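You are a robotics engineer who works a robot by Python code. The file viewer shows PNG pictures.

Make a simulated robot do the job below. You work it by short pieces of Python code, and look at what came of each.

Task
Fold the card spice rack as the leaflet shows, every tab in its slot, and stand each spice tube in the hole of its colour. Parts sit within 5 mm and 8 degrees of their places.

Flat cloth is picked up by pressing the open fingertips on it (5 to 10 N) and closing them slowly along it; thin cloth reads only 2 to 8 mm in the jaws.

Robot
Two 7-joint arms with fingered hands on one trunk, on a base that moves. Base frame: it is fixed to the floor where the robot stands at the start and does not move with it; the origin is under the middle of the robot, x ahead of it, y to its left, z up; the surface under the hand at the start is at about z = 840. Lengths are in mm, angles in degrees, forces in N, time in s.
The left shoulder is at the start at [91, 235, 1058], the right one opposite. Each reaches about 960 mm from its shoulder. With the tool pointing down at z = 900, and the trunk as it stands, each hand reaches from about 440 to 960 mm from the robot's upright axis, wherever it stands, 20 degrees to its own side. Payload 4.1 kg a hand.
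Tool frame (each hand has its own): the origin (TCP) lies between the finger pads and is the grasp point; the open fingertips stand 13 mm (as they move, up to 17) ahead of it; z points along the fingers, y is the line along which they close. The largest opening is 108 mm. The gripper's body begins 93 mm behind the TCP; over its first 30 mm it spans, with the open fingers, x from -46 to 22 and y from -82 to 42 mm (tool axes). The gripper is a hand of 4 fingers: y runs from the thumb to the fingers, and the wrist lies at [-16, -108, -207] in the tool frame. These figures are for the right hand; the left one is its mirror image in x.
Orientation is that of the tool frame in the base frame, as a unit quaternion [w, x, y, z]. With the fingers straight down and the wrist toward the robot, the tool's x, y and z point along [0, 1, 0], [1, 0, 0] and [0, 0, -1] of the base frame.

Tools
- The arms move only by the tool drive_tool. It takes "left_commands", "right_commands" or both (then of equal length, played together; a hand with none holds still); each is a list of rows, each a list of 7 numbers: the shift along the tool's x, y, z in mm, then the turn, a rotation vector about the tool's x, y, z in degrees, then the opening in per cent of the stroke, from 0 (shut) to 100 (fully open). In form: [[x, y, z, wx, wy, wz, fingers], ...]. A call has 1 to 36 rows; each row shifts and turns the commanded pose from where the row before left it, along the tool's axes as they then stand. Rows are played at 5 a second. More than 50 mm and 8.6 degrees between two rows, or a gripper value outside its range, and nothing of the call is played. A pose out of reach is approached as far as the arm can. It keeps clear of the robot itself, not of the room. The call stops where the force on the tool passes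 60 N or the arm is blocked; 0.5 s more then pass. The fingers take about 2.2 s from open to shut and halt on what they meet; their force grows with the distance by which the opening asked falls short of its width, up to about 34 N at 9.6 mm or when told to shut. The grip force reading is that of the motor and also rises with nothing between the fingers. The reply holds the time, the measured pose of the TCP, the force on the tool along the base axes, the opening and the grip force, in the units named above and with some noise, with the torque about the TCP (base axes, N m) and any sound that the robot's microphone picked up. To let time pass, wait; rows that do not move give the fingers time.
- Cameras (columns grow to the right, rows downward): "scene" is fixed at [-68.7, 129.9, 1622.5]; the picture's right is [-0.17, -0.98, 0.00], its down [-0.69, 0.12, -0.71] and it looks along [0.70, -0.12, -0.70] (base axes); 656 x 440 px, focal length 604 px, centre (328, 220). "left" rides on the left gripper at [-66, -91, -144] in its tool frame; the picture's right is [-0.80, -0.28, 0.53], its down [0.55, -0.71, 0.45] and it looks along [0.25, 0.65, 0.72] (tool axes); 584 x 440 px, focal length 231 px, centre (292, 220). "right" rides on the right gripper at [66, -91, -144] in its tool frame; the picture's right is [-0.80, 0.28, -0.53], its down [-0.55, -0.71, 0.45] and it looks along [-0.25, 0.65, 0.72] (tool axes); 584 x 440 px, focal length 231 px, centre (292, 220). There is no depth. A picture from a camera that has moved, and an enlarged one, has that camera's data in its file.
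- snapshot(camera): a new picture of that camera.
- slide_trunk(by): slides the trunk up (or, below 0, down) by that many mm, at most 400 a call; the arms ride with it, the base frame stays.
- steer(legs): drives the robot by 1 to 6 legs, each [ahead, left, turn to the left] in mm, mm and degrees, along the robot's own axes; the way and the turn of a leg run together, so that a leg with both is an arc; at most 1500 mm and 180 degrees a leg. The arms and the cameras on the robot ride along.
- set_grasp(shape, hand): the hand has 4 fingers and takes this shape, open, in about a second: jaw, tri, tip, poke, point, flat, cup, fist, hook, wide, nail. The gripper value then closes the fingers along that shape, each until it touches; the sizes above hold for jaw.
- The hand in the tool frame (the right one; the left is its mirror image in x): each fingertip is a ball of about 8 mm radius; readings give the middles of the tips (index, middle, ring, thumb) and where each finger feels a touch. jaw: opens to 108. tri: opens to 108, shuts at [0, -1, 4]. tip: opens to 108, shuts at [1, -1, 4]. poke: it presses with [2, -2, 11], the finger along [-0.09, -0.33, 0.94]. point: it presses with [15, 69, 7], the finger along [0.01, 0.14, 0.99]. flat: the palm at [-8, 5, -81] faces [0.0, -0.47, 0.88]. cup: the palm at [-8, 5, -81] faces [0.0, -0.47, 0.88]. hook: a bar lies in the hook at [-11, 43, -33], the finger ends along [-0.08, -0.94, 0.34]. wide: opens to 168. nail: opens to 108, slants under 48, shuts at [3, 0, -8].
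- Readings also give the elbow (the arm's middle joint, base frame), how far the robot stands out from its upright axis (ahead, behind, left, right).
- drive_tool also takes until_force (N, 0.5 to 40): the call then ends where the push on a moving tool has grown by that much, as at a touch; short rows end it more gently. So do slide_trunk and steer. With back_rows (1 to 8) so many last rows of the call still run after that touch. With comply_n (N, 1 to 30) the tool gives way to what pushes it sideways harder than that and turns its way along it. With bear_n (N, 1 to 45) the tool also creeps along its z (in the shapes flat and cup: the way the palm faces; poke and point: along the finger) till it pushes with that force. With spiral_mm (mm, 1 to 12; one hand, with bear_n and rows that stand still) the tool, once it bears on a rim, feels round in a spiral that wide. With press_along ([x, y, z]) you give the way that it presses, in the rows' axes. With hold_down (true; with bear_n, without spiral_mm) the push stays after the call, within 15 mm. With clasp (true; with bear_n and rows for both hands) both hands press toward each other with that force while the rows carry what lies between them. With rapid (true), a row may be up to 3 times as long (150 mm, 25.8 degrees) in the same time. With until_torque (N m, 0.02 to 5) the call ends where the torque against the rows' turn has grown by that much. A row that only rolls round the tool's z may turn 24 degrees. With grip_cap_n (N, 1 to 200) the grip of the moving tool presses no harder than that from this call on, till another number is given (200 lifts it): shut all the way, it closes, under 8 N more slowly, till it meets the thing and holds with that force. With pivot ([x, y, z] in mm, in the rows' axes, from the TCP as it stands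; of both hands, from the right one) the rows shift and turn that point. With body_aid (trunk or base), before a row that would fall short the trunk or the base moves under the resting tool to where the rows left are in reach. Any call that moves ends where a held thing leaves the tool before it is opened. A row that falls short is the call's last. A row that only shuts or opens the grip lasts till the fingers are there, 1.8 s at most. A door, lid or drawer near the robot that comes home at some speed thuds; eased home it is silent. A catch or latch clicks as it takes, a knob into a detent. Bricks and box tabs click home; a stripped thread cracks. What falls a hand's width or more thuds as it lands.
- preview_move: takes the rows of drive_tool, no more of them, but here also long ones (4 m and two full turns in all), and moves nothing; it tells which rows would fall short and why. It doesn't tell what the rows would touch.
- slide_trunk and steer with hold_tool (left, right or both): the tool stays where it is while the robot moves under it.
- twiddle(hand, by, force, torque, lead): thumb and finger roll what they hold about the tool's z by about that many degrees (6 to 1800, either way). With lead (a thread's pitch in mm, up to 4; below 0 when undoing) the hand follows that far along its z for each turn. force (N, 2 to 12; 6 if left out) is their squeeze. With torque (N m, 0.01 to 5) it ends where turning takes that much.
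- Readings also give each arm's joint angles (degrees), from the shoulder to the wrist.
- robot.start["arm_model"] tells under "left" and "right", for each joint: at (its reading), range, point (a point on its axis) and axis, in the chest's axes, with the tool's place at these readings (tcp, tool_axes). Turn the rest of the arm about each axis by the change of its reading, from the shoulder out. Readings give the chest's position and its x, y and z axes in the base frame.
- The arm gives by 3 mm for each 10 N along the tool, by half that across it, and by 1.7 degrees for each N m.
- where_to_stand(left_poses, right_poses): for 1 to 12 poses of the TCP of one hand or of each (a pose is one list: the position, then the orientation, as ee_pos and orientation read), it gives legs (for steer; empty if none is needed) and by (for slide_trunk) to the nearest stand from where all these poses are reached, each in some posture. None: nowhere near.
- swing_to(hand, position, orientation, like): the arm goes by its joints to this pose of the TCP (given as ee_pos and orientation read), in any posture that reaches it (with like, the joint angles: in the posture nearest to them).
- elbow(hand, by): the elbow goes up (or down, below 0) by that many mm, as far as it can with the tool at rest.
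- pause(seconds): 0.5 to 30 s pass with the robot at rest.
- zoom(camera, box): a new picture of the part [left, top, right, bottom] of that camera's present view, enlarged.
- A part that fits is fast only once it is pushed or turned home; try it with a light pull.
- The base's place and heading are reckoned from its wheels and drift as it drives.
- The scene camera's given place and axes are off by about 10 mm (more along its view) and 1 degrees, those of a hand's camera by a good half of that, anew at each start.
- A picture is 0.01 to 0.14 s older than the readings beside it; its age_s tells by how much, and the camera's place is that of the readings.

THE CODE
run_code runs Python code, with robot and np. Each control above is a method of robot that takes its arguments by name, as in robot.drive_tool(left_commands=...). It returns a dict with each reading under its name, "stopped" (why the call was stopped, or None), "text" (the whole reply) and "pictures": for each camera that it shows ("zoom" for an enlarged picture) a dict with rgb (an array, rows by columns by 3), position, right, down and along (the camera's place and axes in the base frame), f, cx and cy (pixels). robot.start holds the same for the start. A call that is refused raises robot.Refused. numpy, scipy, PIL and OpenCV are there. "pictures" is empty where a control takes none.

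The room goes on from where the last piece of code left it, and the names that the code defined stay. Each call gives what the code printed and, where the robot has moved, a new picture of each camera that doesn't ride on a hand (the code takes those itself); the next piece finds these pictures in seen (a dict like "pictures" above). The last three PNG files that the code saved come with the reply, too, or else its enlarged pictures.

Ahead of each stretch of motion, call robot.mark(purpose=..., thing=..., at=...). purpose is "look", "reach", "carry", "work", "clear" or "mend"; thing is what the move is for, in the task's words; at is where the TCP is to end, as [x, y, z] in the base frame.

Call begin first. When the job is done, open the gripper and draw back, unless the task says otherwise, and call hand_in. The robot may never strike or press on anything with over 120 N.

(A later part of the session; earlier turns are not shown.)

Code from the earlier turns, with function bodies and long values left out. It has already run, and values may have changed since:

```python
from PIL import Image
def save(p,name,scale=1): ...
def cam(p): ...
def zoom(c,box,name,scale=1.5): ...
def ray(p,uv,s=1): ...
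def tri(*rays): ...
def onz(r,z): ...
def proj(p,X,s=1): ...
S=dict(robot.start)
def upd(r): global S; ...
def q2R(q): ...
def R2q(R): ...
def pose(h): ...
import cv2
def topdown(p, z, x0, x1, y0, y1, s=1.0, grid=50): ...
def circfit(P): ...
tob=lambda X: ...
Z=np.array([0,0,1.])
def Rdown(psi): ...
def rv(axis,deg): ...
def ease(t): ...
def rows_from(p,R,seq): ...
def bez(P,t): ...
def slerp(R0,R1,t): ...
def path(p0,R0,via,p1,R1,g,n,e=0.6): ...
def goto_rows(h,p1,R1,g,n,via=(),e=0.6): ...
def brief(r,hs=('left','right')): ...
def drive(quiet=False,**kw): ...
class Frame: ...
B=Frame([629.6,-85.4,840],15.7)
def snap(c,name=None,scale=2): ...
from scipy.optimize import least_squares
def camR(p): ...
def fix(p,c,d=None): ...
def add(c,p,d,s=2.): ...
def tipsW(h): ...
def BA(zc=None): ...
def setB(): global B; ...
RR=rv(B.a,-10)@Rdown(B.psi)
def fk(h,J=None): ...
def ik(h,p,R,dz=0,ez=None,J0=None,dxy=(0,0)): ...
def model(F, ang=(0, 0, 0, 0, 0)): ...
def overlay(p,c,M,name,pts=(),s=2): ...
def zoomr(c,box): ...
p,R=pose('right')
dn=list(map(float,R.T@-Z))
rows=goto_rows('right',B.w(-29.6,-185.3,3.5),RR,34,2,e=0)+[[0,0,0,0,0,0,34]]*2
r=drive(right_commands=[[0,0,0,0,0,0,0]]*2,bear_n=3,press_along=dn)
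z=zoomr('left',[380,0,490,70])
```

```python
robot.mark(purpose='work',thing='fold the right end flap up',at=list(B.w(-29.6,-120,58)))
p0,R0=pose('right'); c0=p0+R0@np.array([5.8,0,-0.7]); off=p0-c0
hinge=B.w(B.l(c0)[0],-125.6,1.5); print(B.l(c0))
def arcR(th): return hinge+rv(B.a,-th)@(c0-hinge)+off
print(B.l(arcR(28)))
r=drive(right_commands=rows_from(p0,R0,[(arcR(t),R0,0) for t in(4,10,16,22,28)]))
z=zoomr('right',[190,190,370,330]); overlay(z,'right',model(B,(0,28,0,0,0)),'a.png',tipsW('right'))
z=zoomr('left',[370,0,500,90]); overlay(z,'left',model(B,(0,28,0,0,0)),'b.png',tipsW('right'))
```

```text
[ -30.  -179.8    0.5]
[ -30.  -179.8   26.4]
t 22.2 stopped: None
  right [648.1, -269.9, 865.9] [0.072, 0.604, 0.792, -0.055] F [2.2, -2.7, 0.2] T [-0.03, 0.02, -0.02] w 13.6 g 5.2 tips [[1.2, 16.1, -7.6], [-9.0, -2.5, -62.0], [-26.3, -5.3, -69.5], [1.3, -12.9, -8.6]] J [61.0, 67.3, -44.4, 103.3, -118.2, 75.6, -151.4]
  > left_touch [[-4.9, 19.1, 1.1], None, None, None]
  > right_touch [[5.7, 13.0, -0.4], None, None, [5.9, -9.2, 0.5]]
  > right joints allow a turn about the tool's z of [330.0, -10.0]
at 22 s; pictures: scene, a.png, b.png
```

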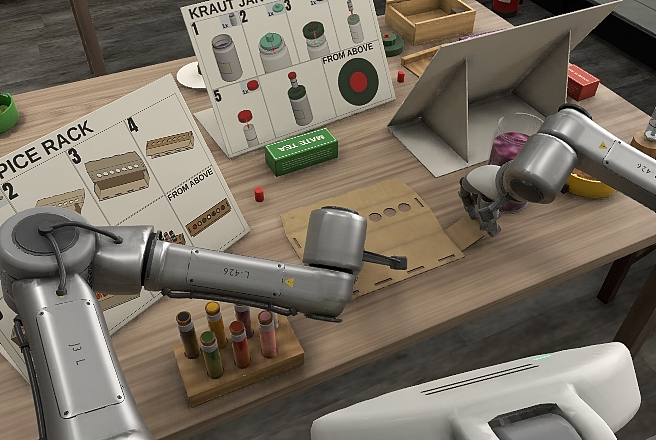

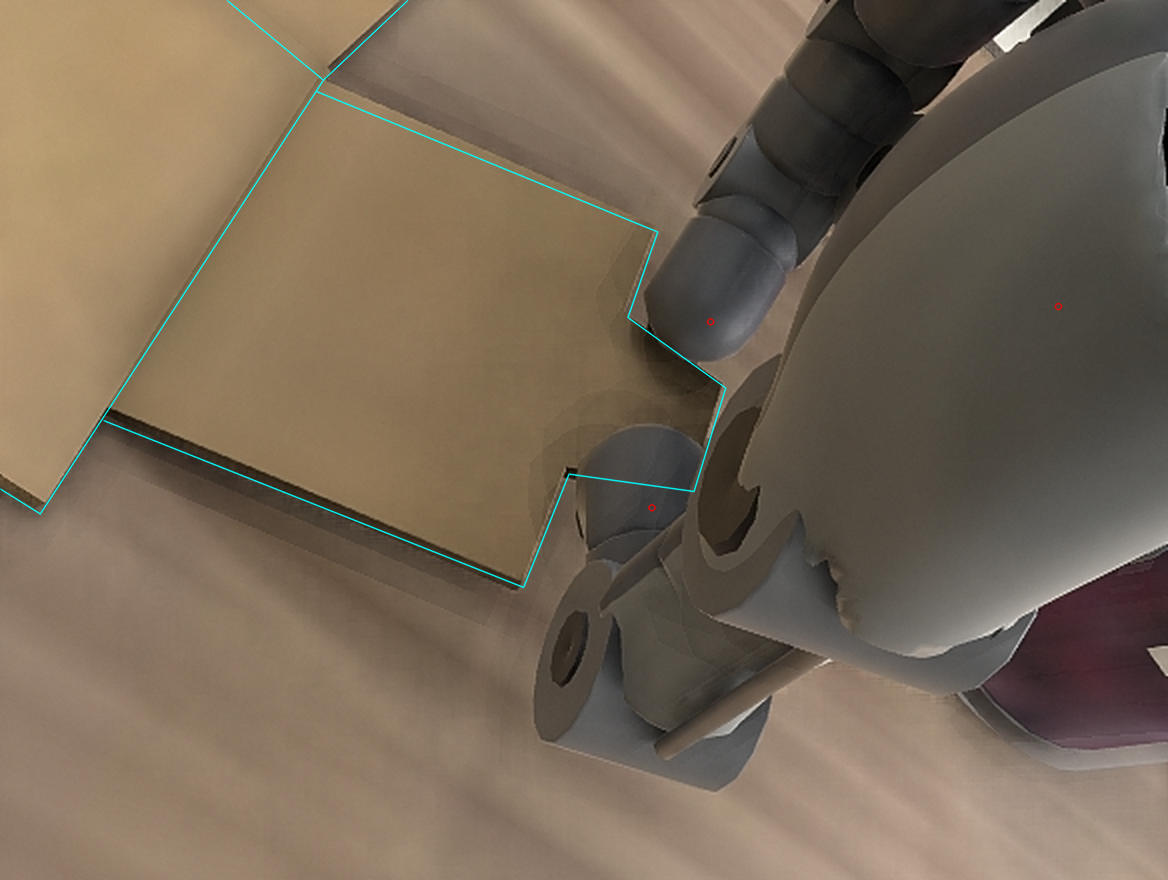

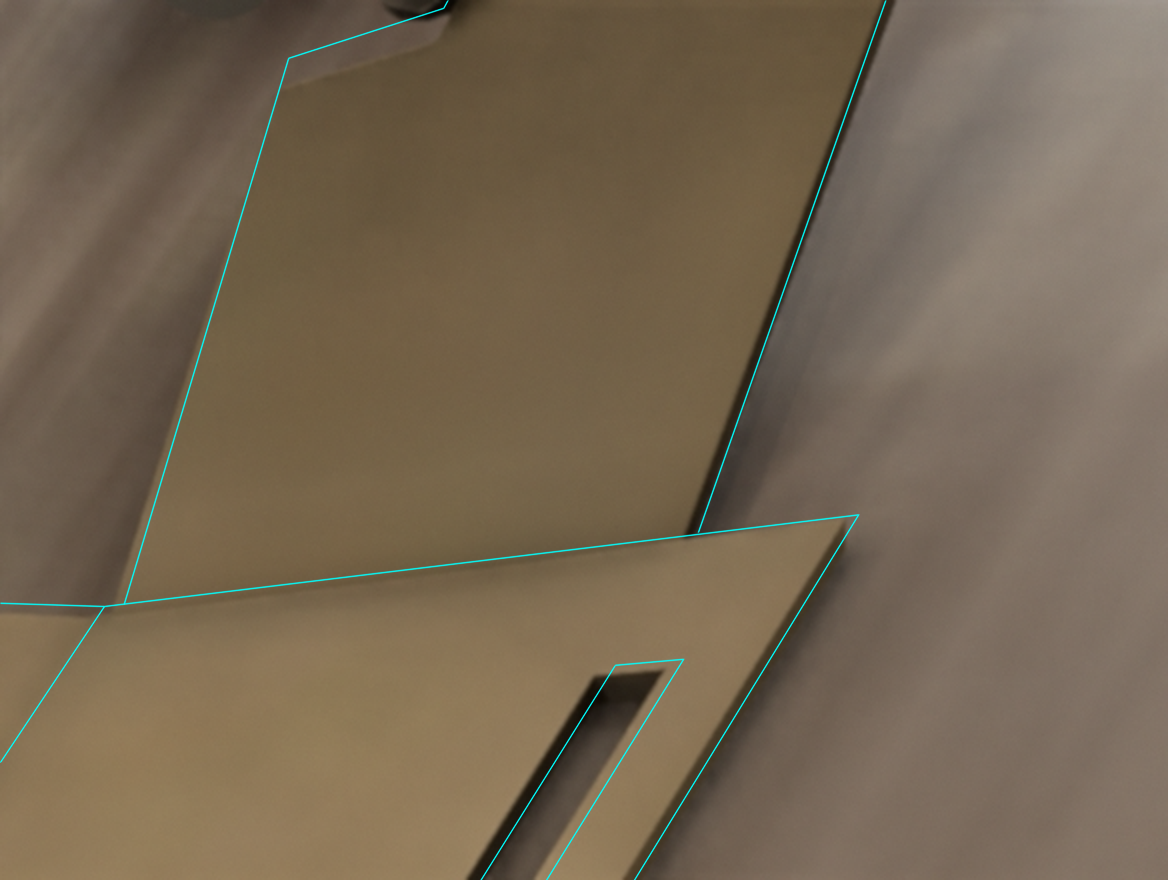

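```python
def arcR2(th):
    tl=8*np.clip((th-28)/60,0,1); Rr=rv(B.a,-tl)
    return hinge+rv(B.a,-th)@(c0-hinge)*(1+0.012)+Rr@off-0.8*B.a,Rr@R0,0
p,R=pose('right')
r=drive(right_commands=rows_from(p,R,[arcR2(t) for t in(36,46,57,68,79,89,98,104,108)]))
print(B.l(pose('right')[0]),S['left_ft_force'])
z=zoomr('right',[150,190,370,380]); overlay(z,'right',model(B,(0,108,0,0,0)),'a.png',tipsW('right'))
z=zoomr('left',[370,0,510,110]); overlay(z,'left',model(B,(0,108,0,0,0)),'b.png',tipsW('right'))
```

```text
t 23.3 stopped: stopped in row 4 (right hand): the held thing left the tool; the commanded pose is now the measured one
  right [644.7, -255.3, 887.0] [0.096, 0.603, 0.789, -0.068] F [-0.3, -0.6, -0.5] T [-0.04, 0.01, -0.01] w 0.0 g 0.1 tips [[2.7, 10.1, -6.9], [-9.1, -3.8, -51.5], [-27.6, -8.4, -59.7], [2.4, -6.6, -9.3]] J [65.0, 66.0, -45.5, 105.5, -120.1, 80.3, -149.2]
  > left_touch [[-3.5, 24.5, 2.5], None, None, None]
  > right joints allow a turn about the tool's z of [330.0, -20.0]
  > stopped in row 4 (right hand) the held thing left the tool; the commanded pose is now the measured one
[ -29.6 -165.9   45.7] [-0.9, 1.1, 5.8]
at 23 s; pictures: scene, a.png, b.png
```

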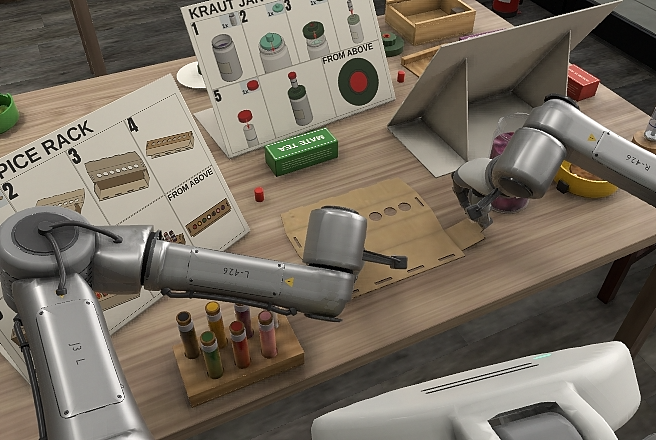

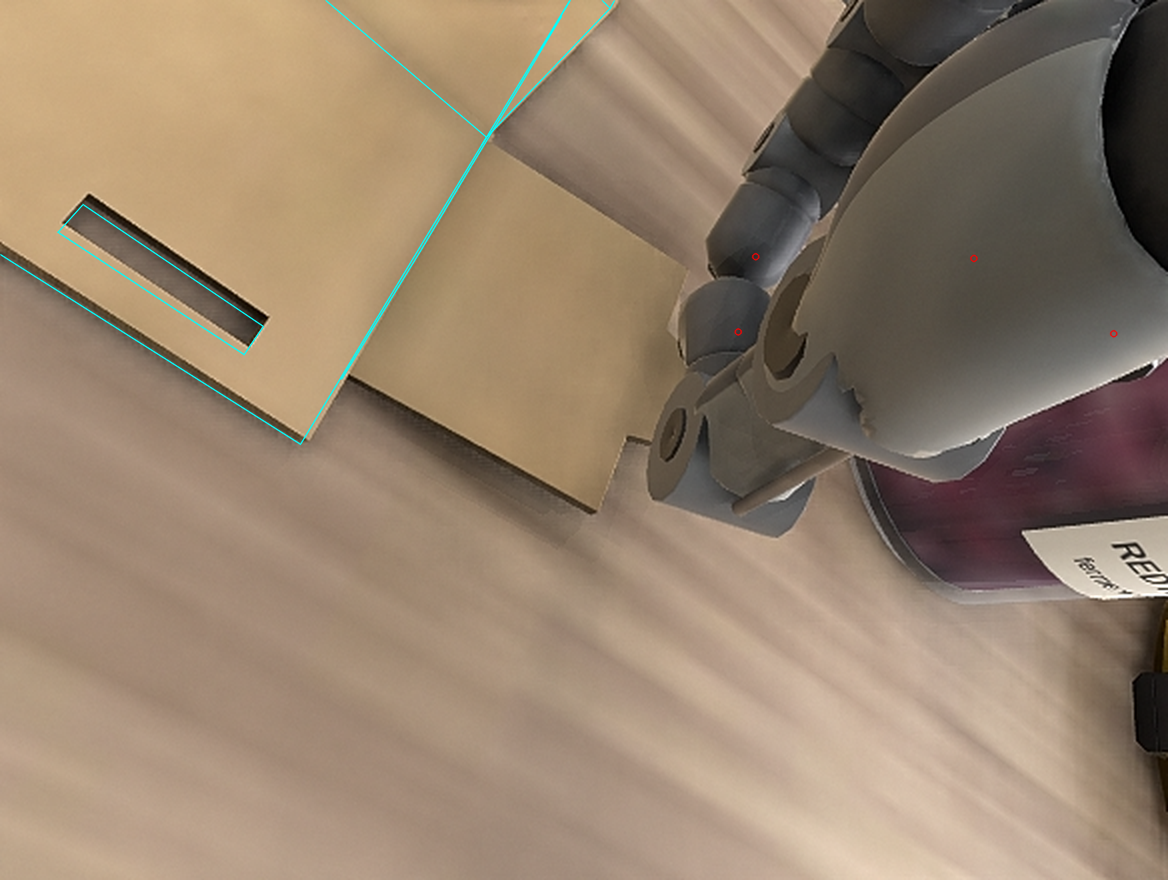

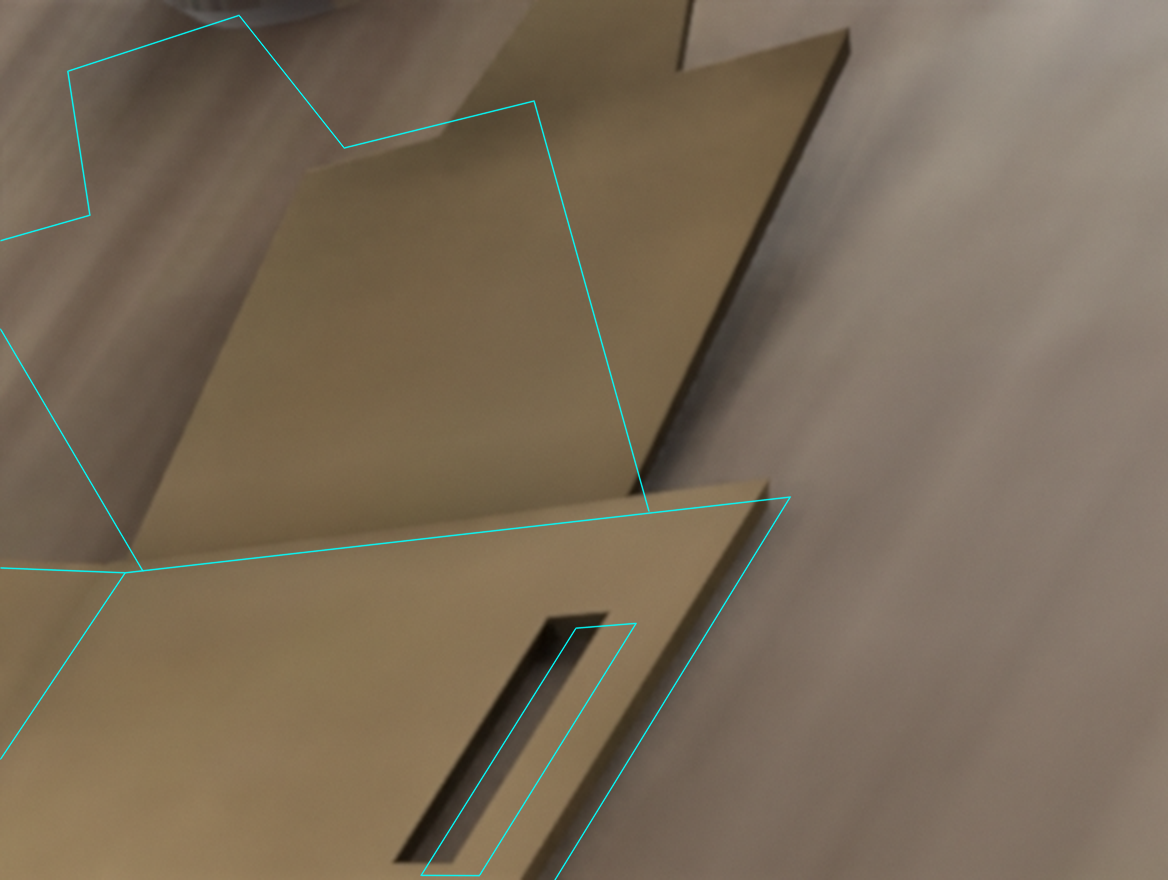

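```python
VN={'BL':('floor',0),'FL':('floor',1),'FR':('floor',2),'BR':('floor',3),'BTl':('back',1),'BTr':('back',2),'TFl':('top',1),'TFr':('top',2),'FEl':('front',1),'FEr':('front',2)}
for s in 'LR':
    for i,n in enumerate(('hf','of','tbf','ttf','ttn','tbn','on','hn')): VN[s+n]=(s,i)
def vert(M,k):
    if k[0]=='H': return np.mean(M['h'+k[1]][:-1],0)
    return M[VN[k][0]][VN[k][1]]
ANG=np.array([0,18,0,0,0.])
def fitmodel(picks,free=(0,1,2,3,4),move=True):
    global B,ANG
    qs=[(fix(p,c),d) for c,p,d in picks]
    def un(x):
        a=ANG.copy(); a[list(free)]=x[3:]; return Frame([x[0],x[1],B.O[2]],x[2]),a
    x0=np.r_[B.O[:2],B.psi,ANG[list(free)]]
    def res(x):
        M=model(*un(x)); o=[]
        for q,d in qs:
            for k,uv in d.items():
                X=vert(M,k); o+=list((proj(q,X,2)-uv)*np.linalg.norm(X-q['position'])/q['f']/2)
        return np.r_[o,(x-x0)[:3]*(0.02 if move else 5),(x-x0)[3:]*0.002]
    s=least_squares(res,x0); B,ANG=un(s.x); print('B',B.O,round(B.psi,2),'ang',ANG,'res mm',np.round(s.fun[:-len(x0)],1))
zl=z; zr=zoomr('right',[150,190,370,380])
fitmodel([('right',zr,{'FR':(307,435),'Rhn':(349,374),'Ron':(596,511),'Rof':(687,267),'Rtbn':(627,437),'BR':(492,135)}),('left',zl,{'FR':(768,480),'Ron':(849,29),'Rof':(308,171),'Rtbn':(679,71),'Rtbf':(440,136)})],free=(1,))
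print(S['left_ee_pos'],B.l(pose('left')[0]))
```

```text
B [630.2 -87.7 841.3] 15.7 ang [ 0.  14.1  0.   0.   0. ] res mm [ 0.5  0.5  0.2 -0.1  0.9 -0.8  0.7  0.1  0.7 -1.   0.  -0.3  0.8  1.9  0.5  0.3  0.3  0.2  0.3  0.4  0.3 -0. ]
[577.4, -22.0, 846.0] [-33.   77.5   4.7]
at 23 s; pictures: 063_zoom.png
```

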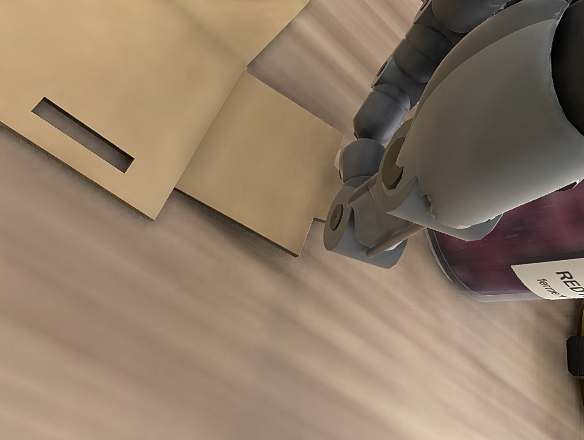

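```python
robot.mark(purpose='mend',thing='grip the right end flap anew by its edges',at=list(B.w(-29.7,-168,13)))
r=drive(left_commands=[[0,0,0,0,0,0,25]]*2,bear_n=11,hold_down=True)
RR=rv(B.a,-10)@Rdown(B.psi)
p,R=pose('right')
r=drive(right_commands=rows_from(p,R,path(p,R,[p],B.w(-29.7,-169,28),RR,62,6)),grip_cap_n=10)
print([B.l(t) for t in tipsW('right')],B.l(pose('right')[0]))
z=zoomr('right',[190,190,370,350]); overlay(z,'right',model(B,ANG),'a.png',tipsW('right'))
```

```text
t 24.2 stopped: None
  left [580.9, -21.9, 845.1] [0.006, 0.794, 0.608, 0.004] F [3.6, 0.1, 7.1] T [-0.06, -0.19, 0.02] w 28.4 g 0.0 tips [[-0.9, 24.1, -7.1], [10.5, -4.0, -51.2], [26.9, -8.2, -59.9], [-1.0, -22.0, -8.6]] J [88.7, 42.4, -86.7, 125.4, 48.3, -76.1, 95.2]
  > left_mean force [1.95, 0.75, 7.04]
  > left_still pressing with 11
  > left_touch [[-4.2, 21.7, 2.0], None, None, None]
  > right_mean force [0.15, -0.14, 0.0]
  > left joints allow a turn about the tool's z of [240.0, -90.0]
t 26.0 stopped: None
  right [646.5, -257.6, 870.0] [0.066, 0.601, 0.795, -0.054] F [-0.5, 0.3, -0.9] T [0.04, 0.0, 0.04] w 67.4 g 0.0 tips [[0.2, 40.5, 1.7], [-8.9, -4.1, -51.9], [-26.9, -7.5, -60.7], [-3.6, -40.4, 0.1]] J [62.1, 66.5, -44.8, 103.5, -117.6, 76.4, -150.7]
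  > left_still pressing with 11
  > left_touch [[-5.6, 18.4, 0.2], None, None, [-5.2, -17.1, 0.4]]
  > right joints allow a turn about the tool's z of [330.0, -10.0]
[array([  10.3, -168. ,   26.7]), array([ -34. , -167.9,   81.3]), array([ -37.3, -184.2,   93.1]), array([ -70.6, -171.6,   29.4])] [ -30.2 -168.    28.7]
at 26 s; pictures: scene, a.png
```

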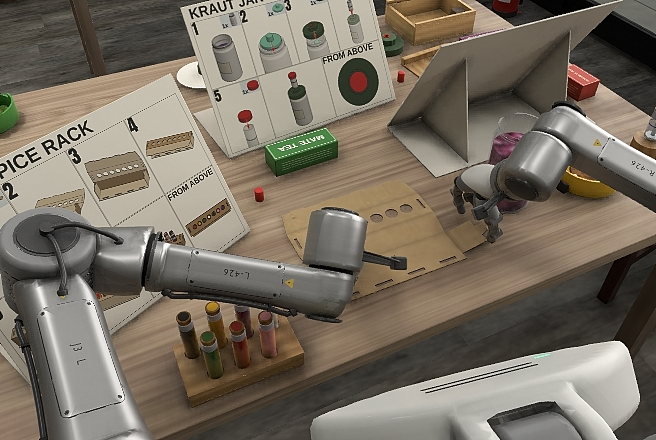

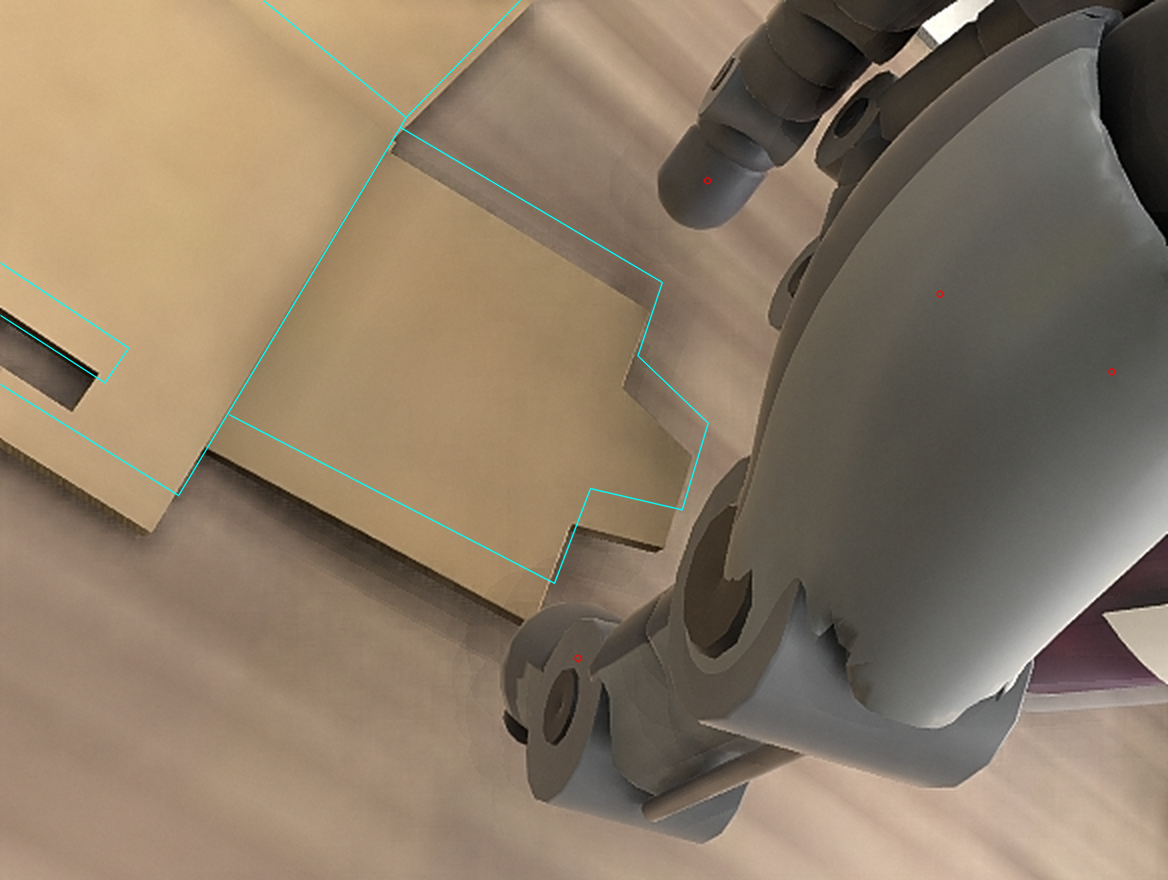

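```python
zr=z
zs=zoomr('scene',[275,175,495,300]); save(zs,'a.png',2)
fitmodel([('right',zr,{'FR':(151,529),'Rhn':(207,448),'Rof':(648,309),'Rtbn':(572,524),'Rtbf':(623,387),'Rttf':(693,456),'Rttn':(663,547),'Rhf':(391,151)})],free=(1,))
overlay(zs,'scene',model(B,ANG),'a.png')
print([B.l(t) for t in tipsW('right')],B.l(pose('right')[0]))
```

```text
B [626.4 -88.8 841.3] 15.16 ang [ 0.  12.4  0.   0.   0. ] res mm [ 0.3  0.1 -0.  -0.3  0.2  0.5  0.1 -0.  -0.   0.  -0.1  0.1  0.2 -0.2 -0.6 -0.2]
[array([  15.7, -167.8,   26.7]), array([ -28.5, -168.2,   81.3]), array([ -31.6, -184.4,   93.1]), array([ -65.1, -172.2,   29.4])] [ -24.7 -168.2   28.7]
at 26 s; pictures: a.png
```

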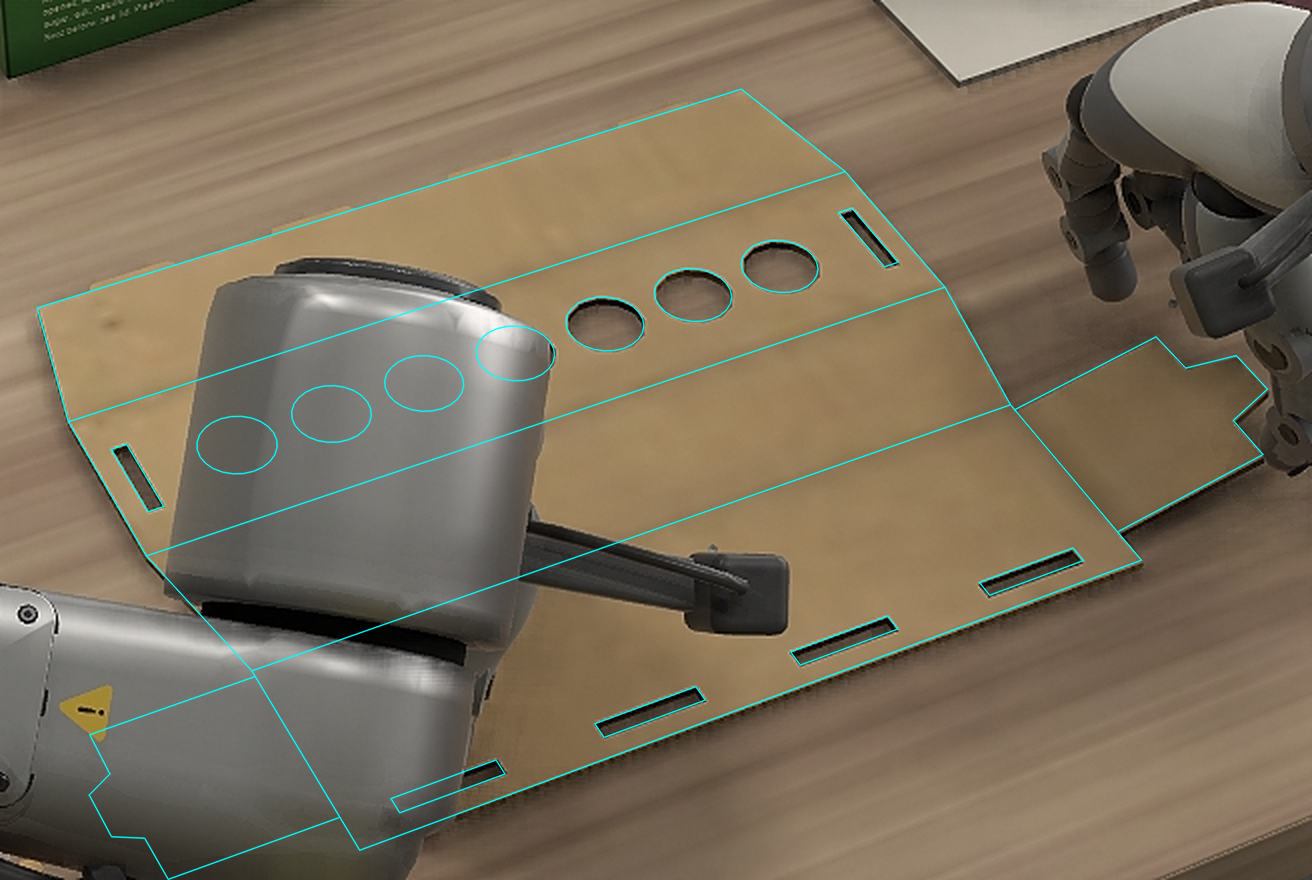

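```python
RR=rv(B.a,-10)@Rdown(B.psi)
tgt=B.w(-29.7,-167,9.8)-RR@np.array([-1.7,0,0.9])
p,R=pose('right')
r=drive(right_commands=rows_from(p,R,path(p,R,[tgt+12*Z],tgt,RR,62,4)),until_force=4)
r=drive(right_commands=[[0,0,0,0,0,0,0]]*2,grip_cap_n=9)
print([B.l(t) for t in tipsW('right')],B.l(pose('right')[0]))
z=zoomr('right',[190,190,370,350]); overlay(z,'right',model(B,ANG),'a.png',tipsW('right'))
z=zoomr('left',[370,0,500,90]); overlay(z,'left',model(B,ANG),'b.png',tipsW('right'))
```

```text
t 27.4 stopped: None
  right [640.0, -255.9, 852.5] [0.069, 0.605, 0.792, -0.051] F [0.5, 0.3, -0.2] T [-0.01, 0.01, 0.01] w 67.4 g 0.1 tips [[-0.5, 41.0, 1.8], [-8.9, -4.1, -51.9], [-26.9, -7.5, -60.7], [-3.6, -40.4, 0.1]] J [60.5, 66.4, -45.5, 105.4, -119.9, 75.5, -148.4]
  > left_still pressing with 11
  > left_touch [[-4.8, 18.0, 1.1], None, None, [-5.3, -16.6, 1.0]]
  > right joints allow a turn about the tool's z of [330.0, -20.0]
t 29.3 stopped: None
  right [639.8, -255.4, 852.1] [0.069, 0.605, 0.792, -0.052] F [-0.4, -0.8, 0.5] T [0.0, -0.02, 0.0] w 38.5 g 0.1 tips [[0.9, 28.8, -8.2], [-8.9, -4.1, -51.9], [-26.9, -7.5, -60.7], [0.4, -24.0, -8.6]] J [60.5, 66.3, -45.5, 105.3, -119.9, 75.5, -148.4]
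  > left_mean force [1.73, -0.07, 10.45]
  > left_still pressing with 11
  > left_touch [[-4.7, 18.5, 0.3], None, None, [-5.1, -17.9, 0.2]]
  > right_mean force [0.13, -0.1, -0.01]
  > right joints allow a turn about the tool's z of [330.0, -20.0]
[array([  -1.8, -161.9,   18.7]), array([ -34.8, -164.1,   63.4]), array([ -38.2, -180.3,   75.2]), array([ -54.6, -162.4,   19.1])] [ -30.6 -164.3   10.8]
at 31 s; pictures: scene, a.png, b.png
```

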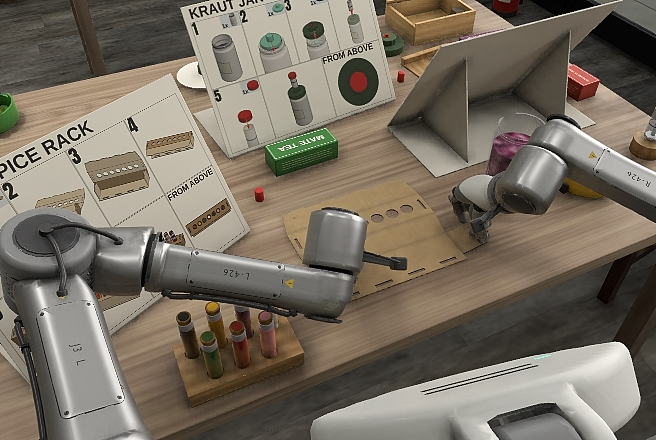

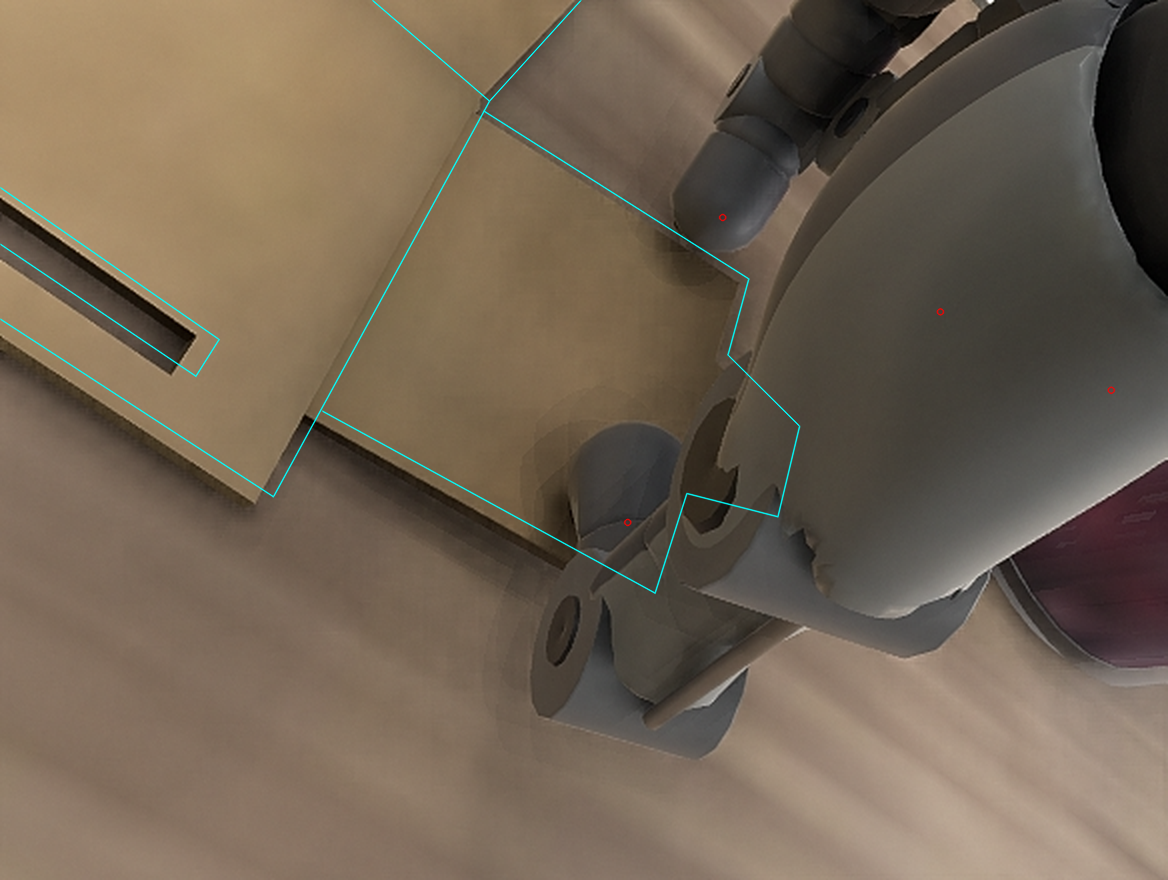

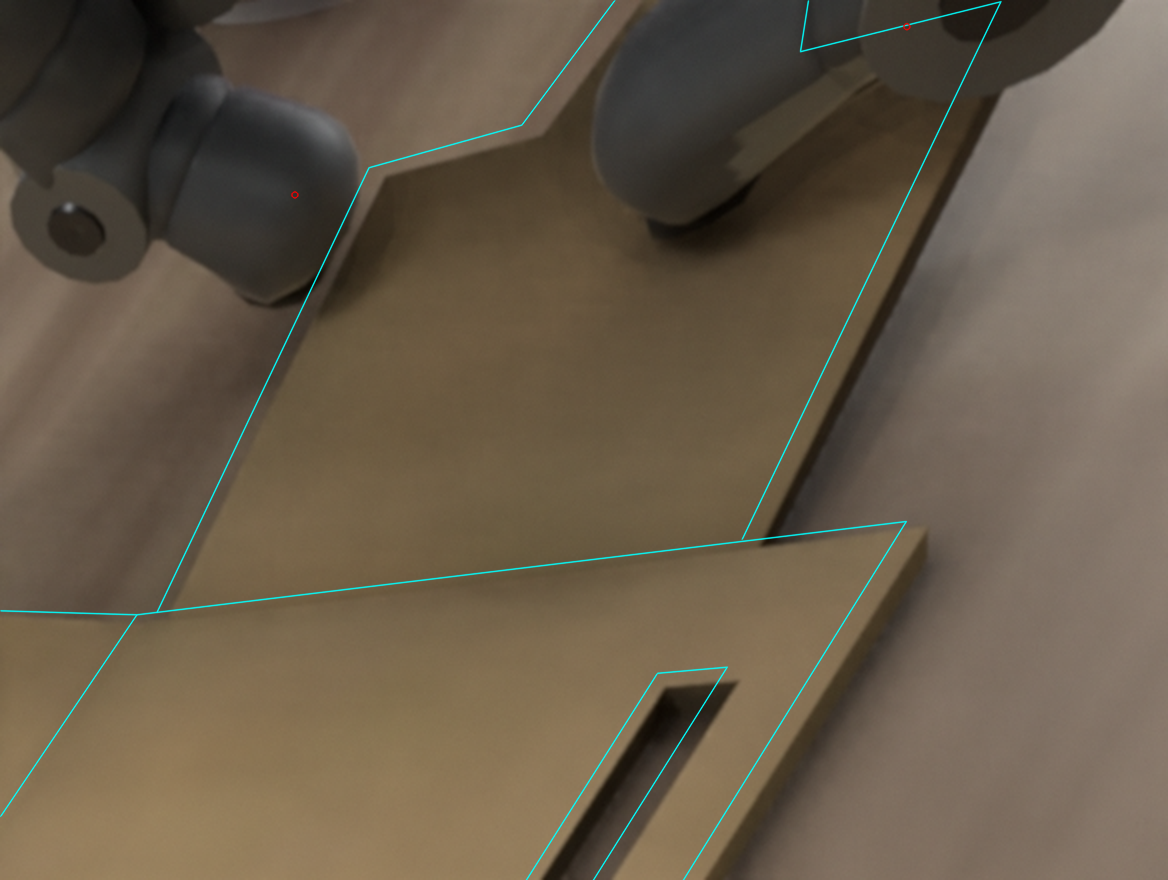

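```python
zl=z; zr=zoomr('right',[190,190,370,350])
fitmodel([('right',zr,{'FR':(256,497),'Rhn':(305,415),'Rhf':(476,113),'Rof':(738,281)}),('left',zl,{'FR':(926,527),'Rof':(386,177),'Rtbf':(543,135)})],free=(1,))
th=np.radians(ANG[1]); RR=rv(B.a,-10)@Rdown(B.psi)
tgt=B.w(-29.6,-125.6-59.8*np.cos(th),1+59.8*np.sin(th))-RR@np.array([1,0,-8.4])
p,R=pose('right'); print(B.l(tgt))
seq=path(p,R,[p+14*Z-6*B.b,tgt+24*Z-2*B.b],tgt,RR,31,7)
r=drive(right_commands=rows_from(p,R,seq))
print([B.l(t) for t in tipsW('right')],B.l(pose('right')[0]))
z=zoomr('right',[230,200,370,320]); overlay(z,'right',model(B,ANG),'a.png',tipsW('right'))
z=zoomr('left',[370,0,500,90]); overlay(z,'left',model(B,ANG),'b.png',tipsW('right'))
```

```text
B [625.1 -88.  841.3] 14.83 ang [ 0.  11.6  0.   0.   0. ] res mm [-0.   0.8  0.2  0.2 -0.2  0.2  0.2  0.9 -0.4  0.6 -0.1 -0.  -0.6 -0. ]
[ -29.6 -186.6    4.9]
t 33.6 stopped: None
  right [645.0, -277.0, 844.7] [0.069, 0.609, 0.789, -0.052] F [0.2, -0.3, 1.0] T [0.03, -0.01, 0.01] w 32.2 g 0.1 tips [[1.4, 24.9, -6.8], [-8.9, -4.1, -51.9], [-27.0, -7.8, -60.3], [-1.6, -25.0, -9.3]] J [58.9, 68.1, -45.3, 103.8, -119.2, 73.0, -150.5]
  > left_still pressing with 11
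  > left_touch [[-4.6, 19.6, 0.8], None, None, [-4.9, -18.0, 0.2]]
  > right joints allow a turn about the tool's z of [330.0, -10.0]
[array([  -4.2, -185.3,    9.9]), array([ -33.3, -187.6,   56. ]), array([ -37.1, -204. ,   67.4]), array([ -54.2, -187.7,   12.7])] [ -29.1 -187.8    3.4]
at 34 s; pictures: scene, a.png, b.png
```

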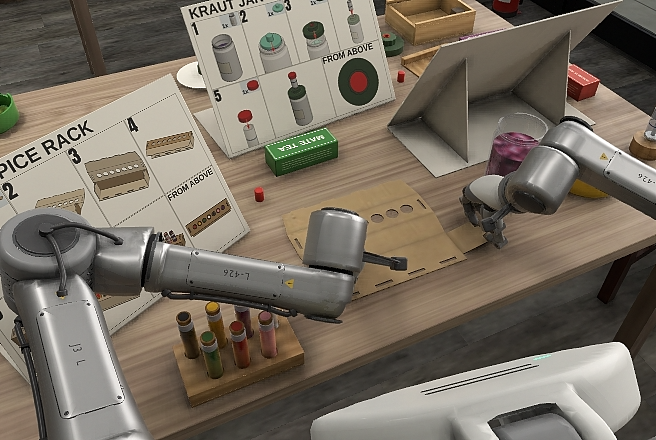

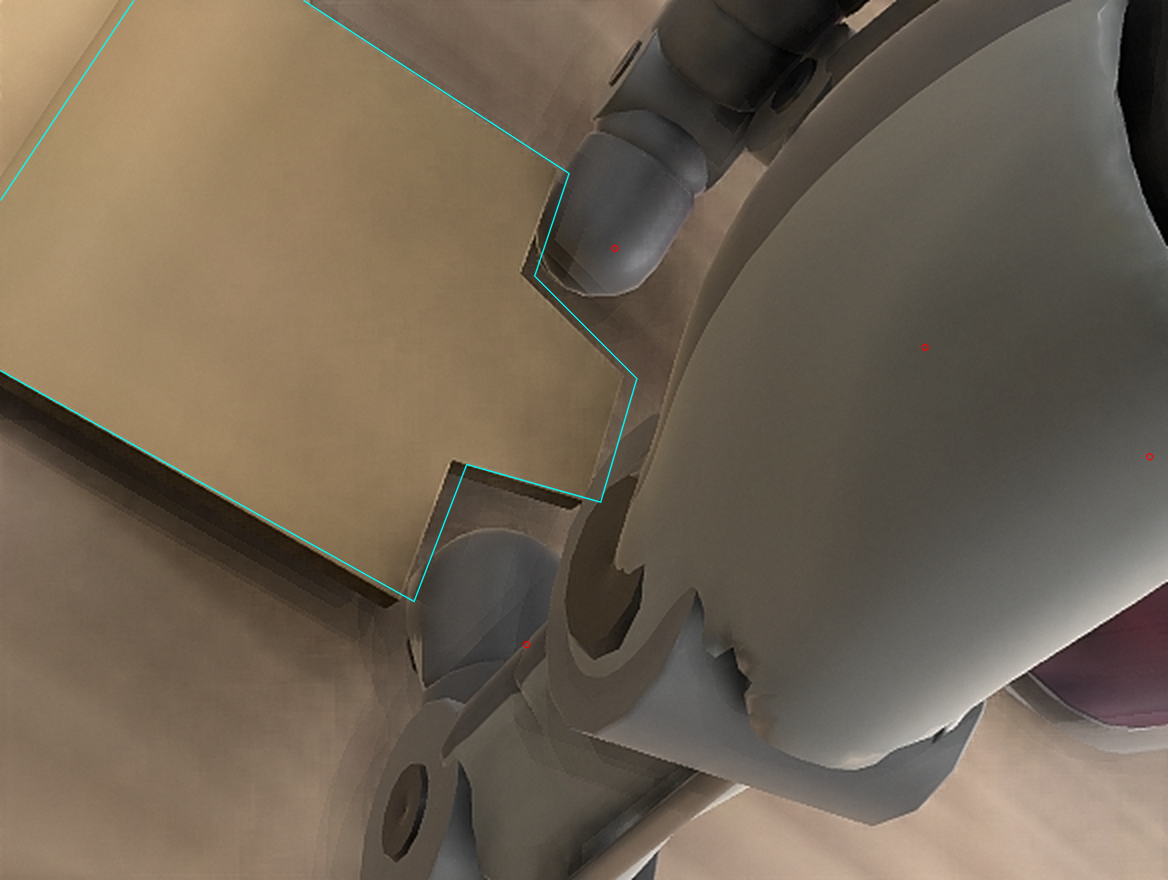

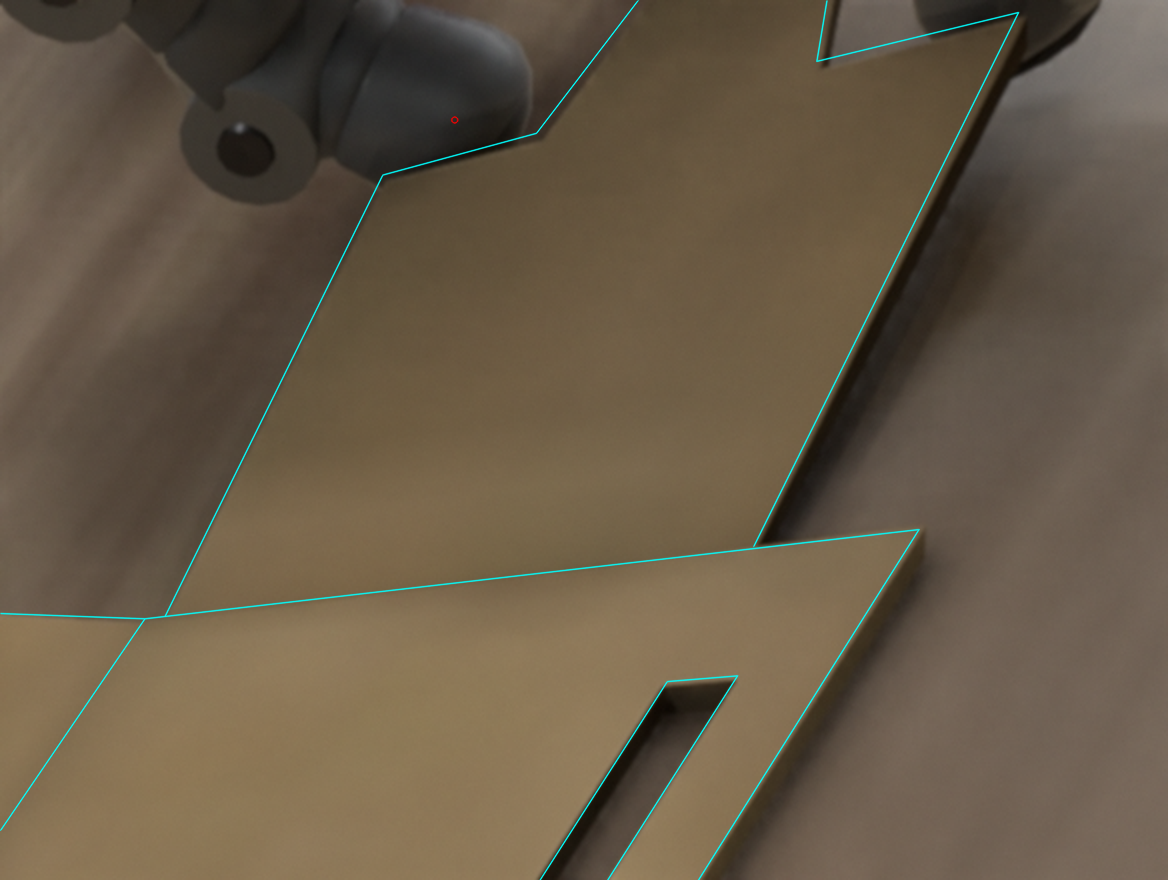

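```python
p,R=pose('right')
r=drive(right_commands=rows_from(p,R,[(p+1.2*B.b,R,0)])+[[0,0,0,0,0,0,0]]*2,grip_cap_n=9)
if S['right_grip_force']<5: r=drive(right_commands=[[0,0,0,0,0,0,0]]*2)
tw=tipsW('right'); print([B.l(t) for t in tw])
if 12<S['right_width']<26 and S['right_grip_force']>4:
    robot.mark(purpose='work',thing='fold the right end flap up',at=list(B.w(-29.6,-93,42)))
    p0,R0=pose('right'); c0=(tw[0]+tw[3])/2; off=p0-c0; hinge=B.w(B.l(c0)[0],-126.2,1.0); th0=ANG[1]+0.5
    arcR=lambda th:(hinge+rv(B.a,-(th-th0))@(c0-hinge)+off,R0,0)
    r=drive(right_commands=rows_from(p0,R0,[arcR(th0+(125-th0)*(0.5*ease(i/14)+0.5*i/14)) for i in range(1,15)]))
    print([B.l(t) for t in tipsW('right')],S['left_ft_force'])
zr=zoomr('right',[150,190,370,380]); overlay(zr,'right',model(B,(0,125,0,0,0)),'a.png',tipsW('right'))
zl=zoomr('left',[350,0,510,120]); overlay(zl,'left',model(B,(0,125,0,0,0)),'b.png',tipsW('right'))
```

```text
t 34.7 stopped: None
  right [644.7, -275.8, 844.2] [0.069, 0.609, 0.789, -0.052] F [1.3, -1.6, 0.0] T [0.04, -0.02, -0.03] w 15.5 g 8.3 tips [[1.6, 16.0, -5.9], [-8.9, -4.1, -51.9], [-27.0, -7.8, -60.3], [0.0, -19.5, -9.2]] J [59.0, 68.0, -45.4, 103.9, -119.3, 73.1, -150.3]
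  > left_mean force [-0.82, 0.93, 11.24]
  > left_still pressing with 11
  > left_touch [[-5.1, 19.0, 0.6], None, None, [-4.9, -17.4, 0.4]]
  > right_mean force [0.7, -1.4, 0.73]
  > right_touch [[5.7, 12.7, -7.1], None, None, [3.5, -12.4, -9.0]]
  > right joints allow a turn about the tool's z of [330.0, -10.0]
[array([ -13.1, -184. ,    8.4]), array([ -33.3, -186.4,   55.5]), array([ -37.1, -202.7,   66.9]), array([ -48.6, -184.9,   11.9])]
t 38.2 stopped: None
  right [622.8, -188.2, 888.5] [0.07, 0.609, 0.789, -0.052] F [-0.4, -0.7, 1.8] T [0.02, -0.01, -0.01] w 12.1 g 9.2 tips [[1.4, 13.1, -7.3], [-9.1, -2.7, -62.6], [-26.9, -5.3, -70.4], [1.7, -16.3, -8.7]] J [68.5, 60.1, -47.3, 108.7, -120.6, 85.0, -139.8]
  > left_still pressing with 11
  > left_touch [[-5.0, 18.6, 1.3], None, None, [-5.5, -18.1, 0.0]]
  > right_touch [[1.1, 8.6, -2.7], None, None, [1.0, -10.0, -1.0]]
  > right joints allow a turn about the tool's z of [330.0, -20.0]
[array([-14.8, -93.6,  54.1]), array([-30.8, -94.3, 110.4]), array([ -33.4, -110.5,  121.1]), array([-44.2, -93. ,  55.4])] [-0.1, -0.1, 10.1]
at 38 s; pictures: scene, a.png, b.png
```

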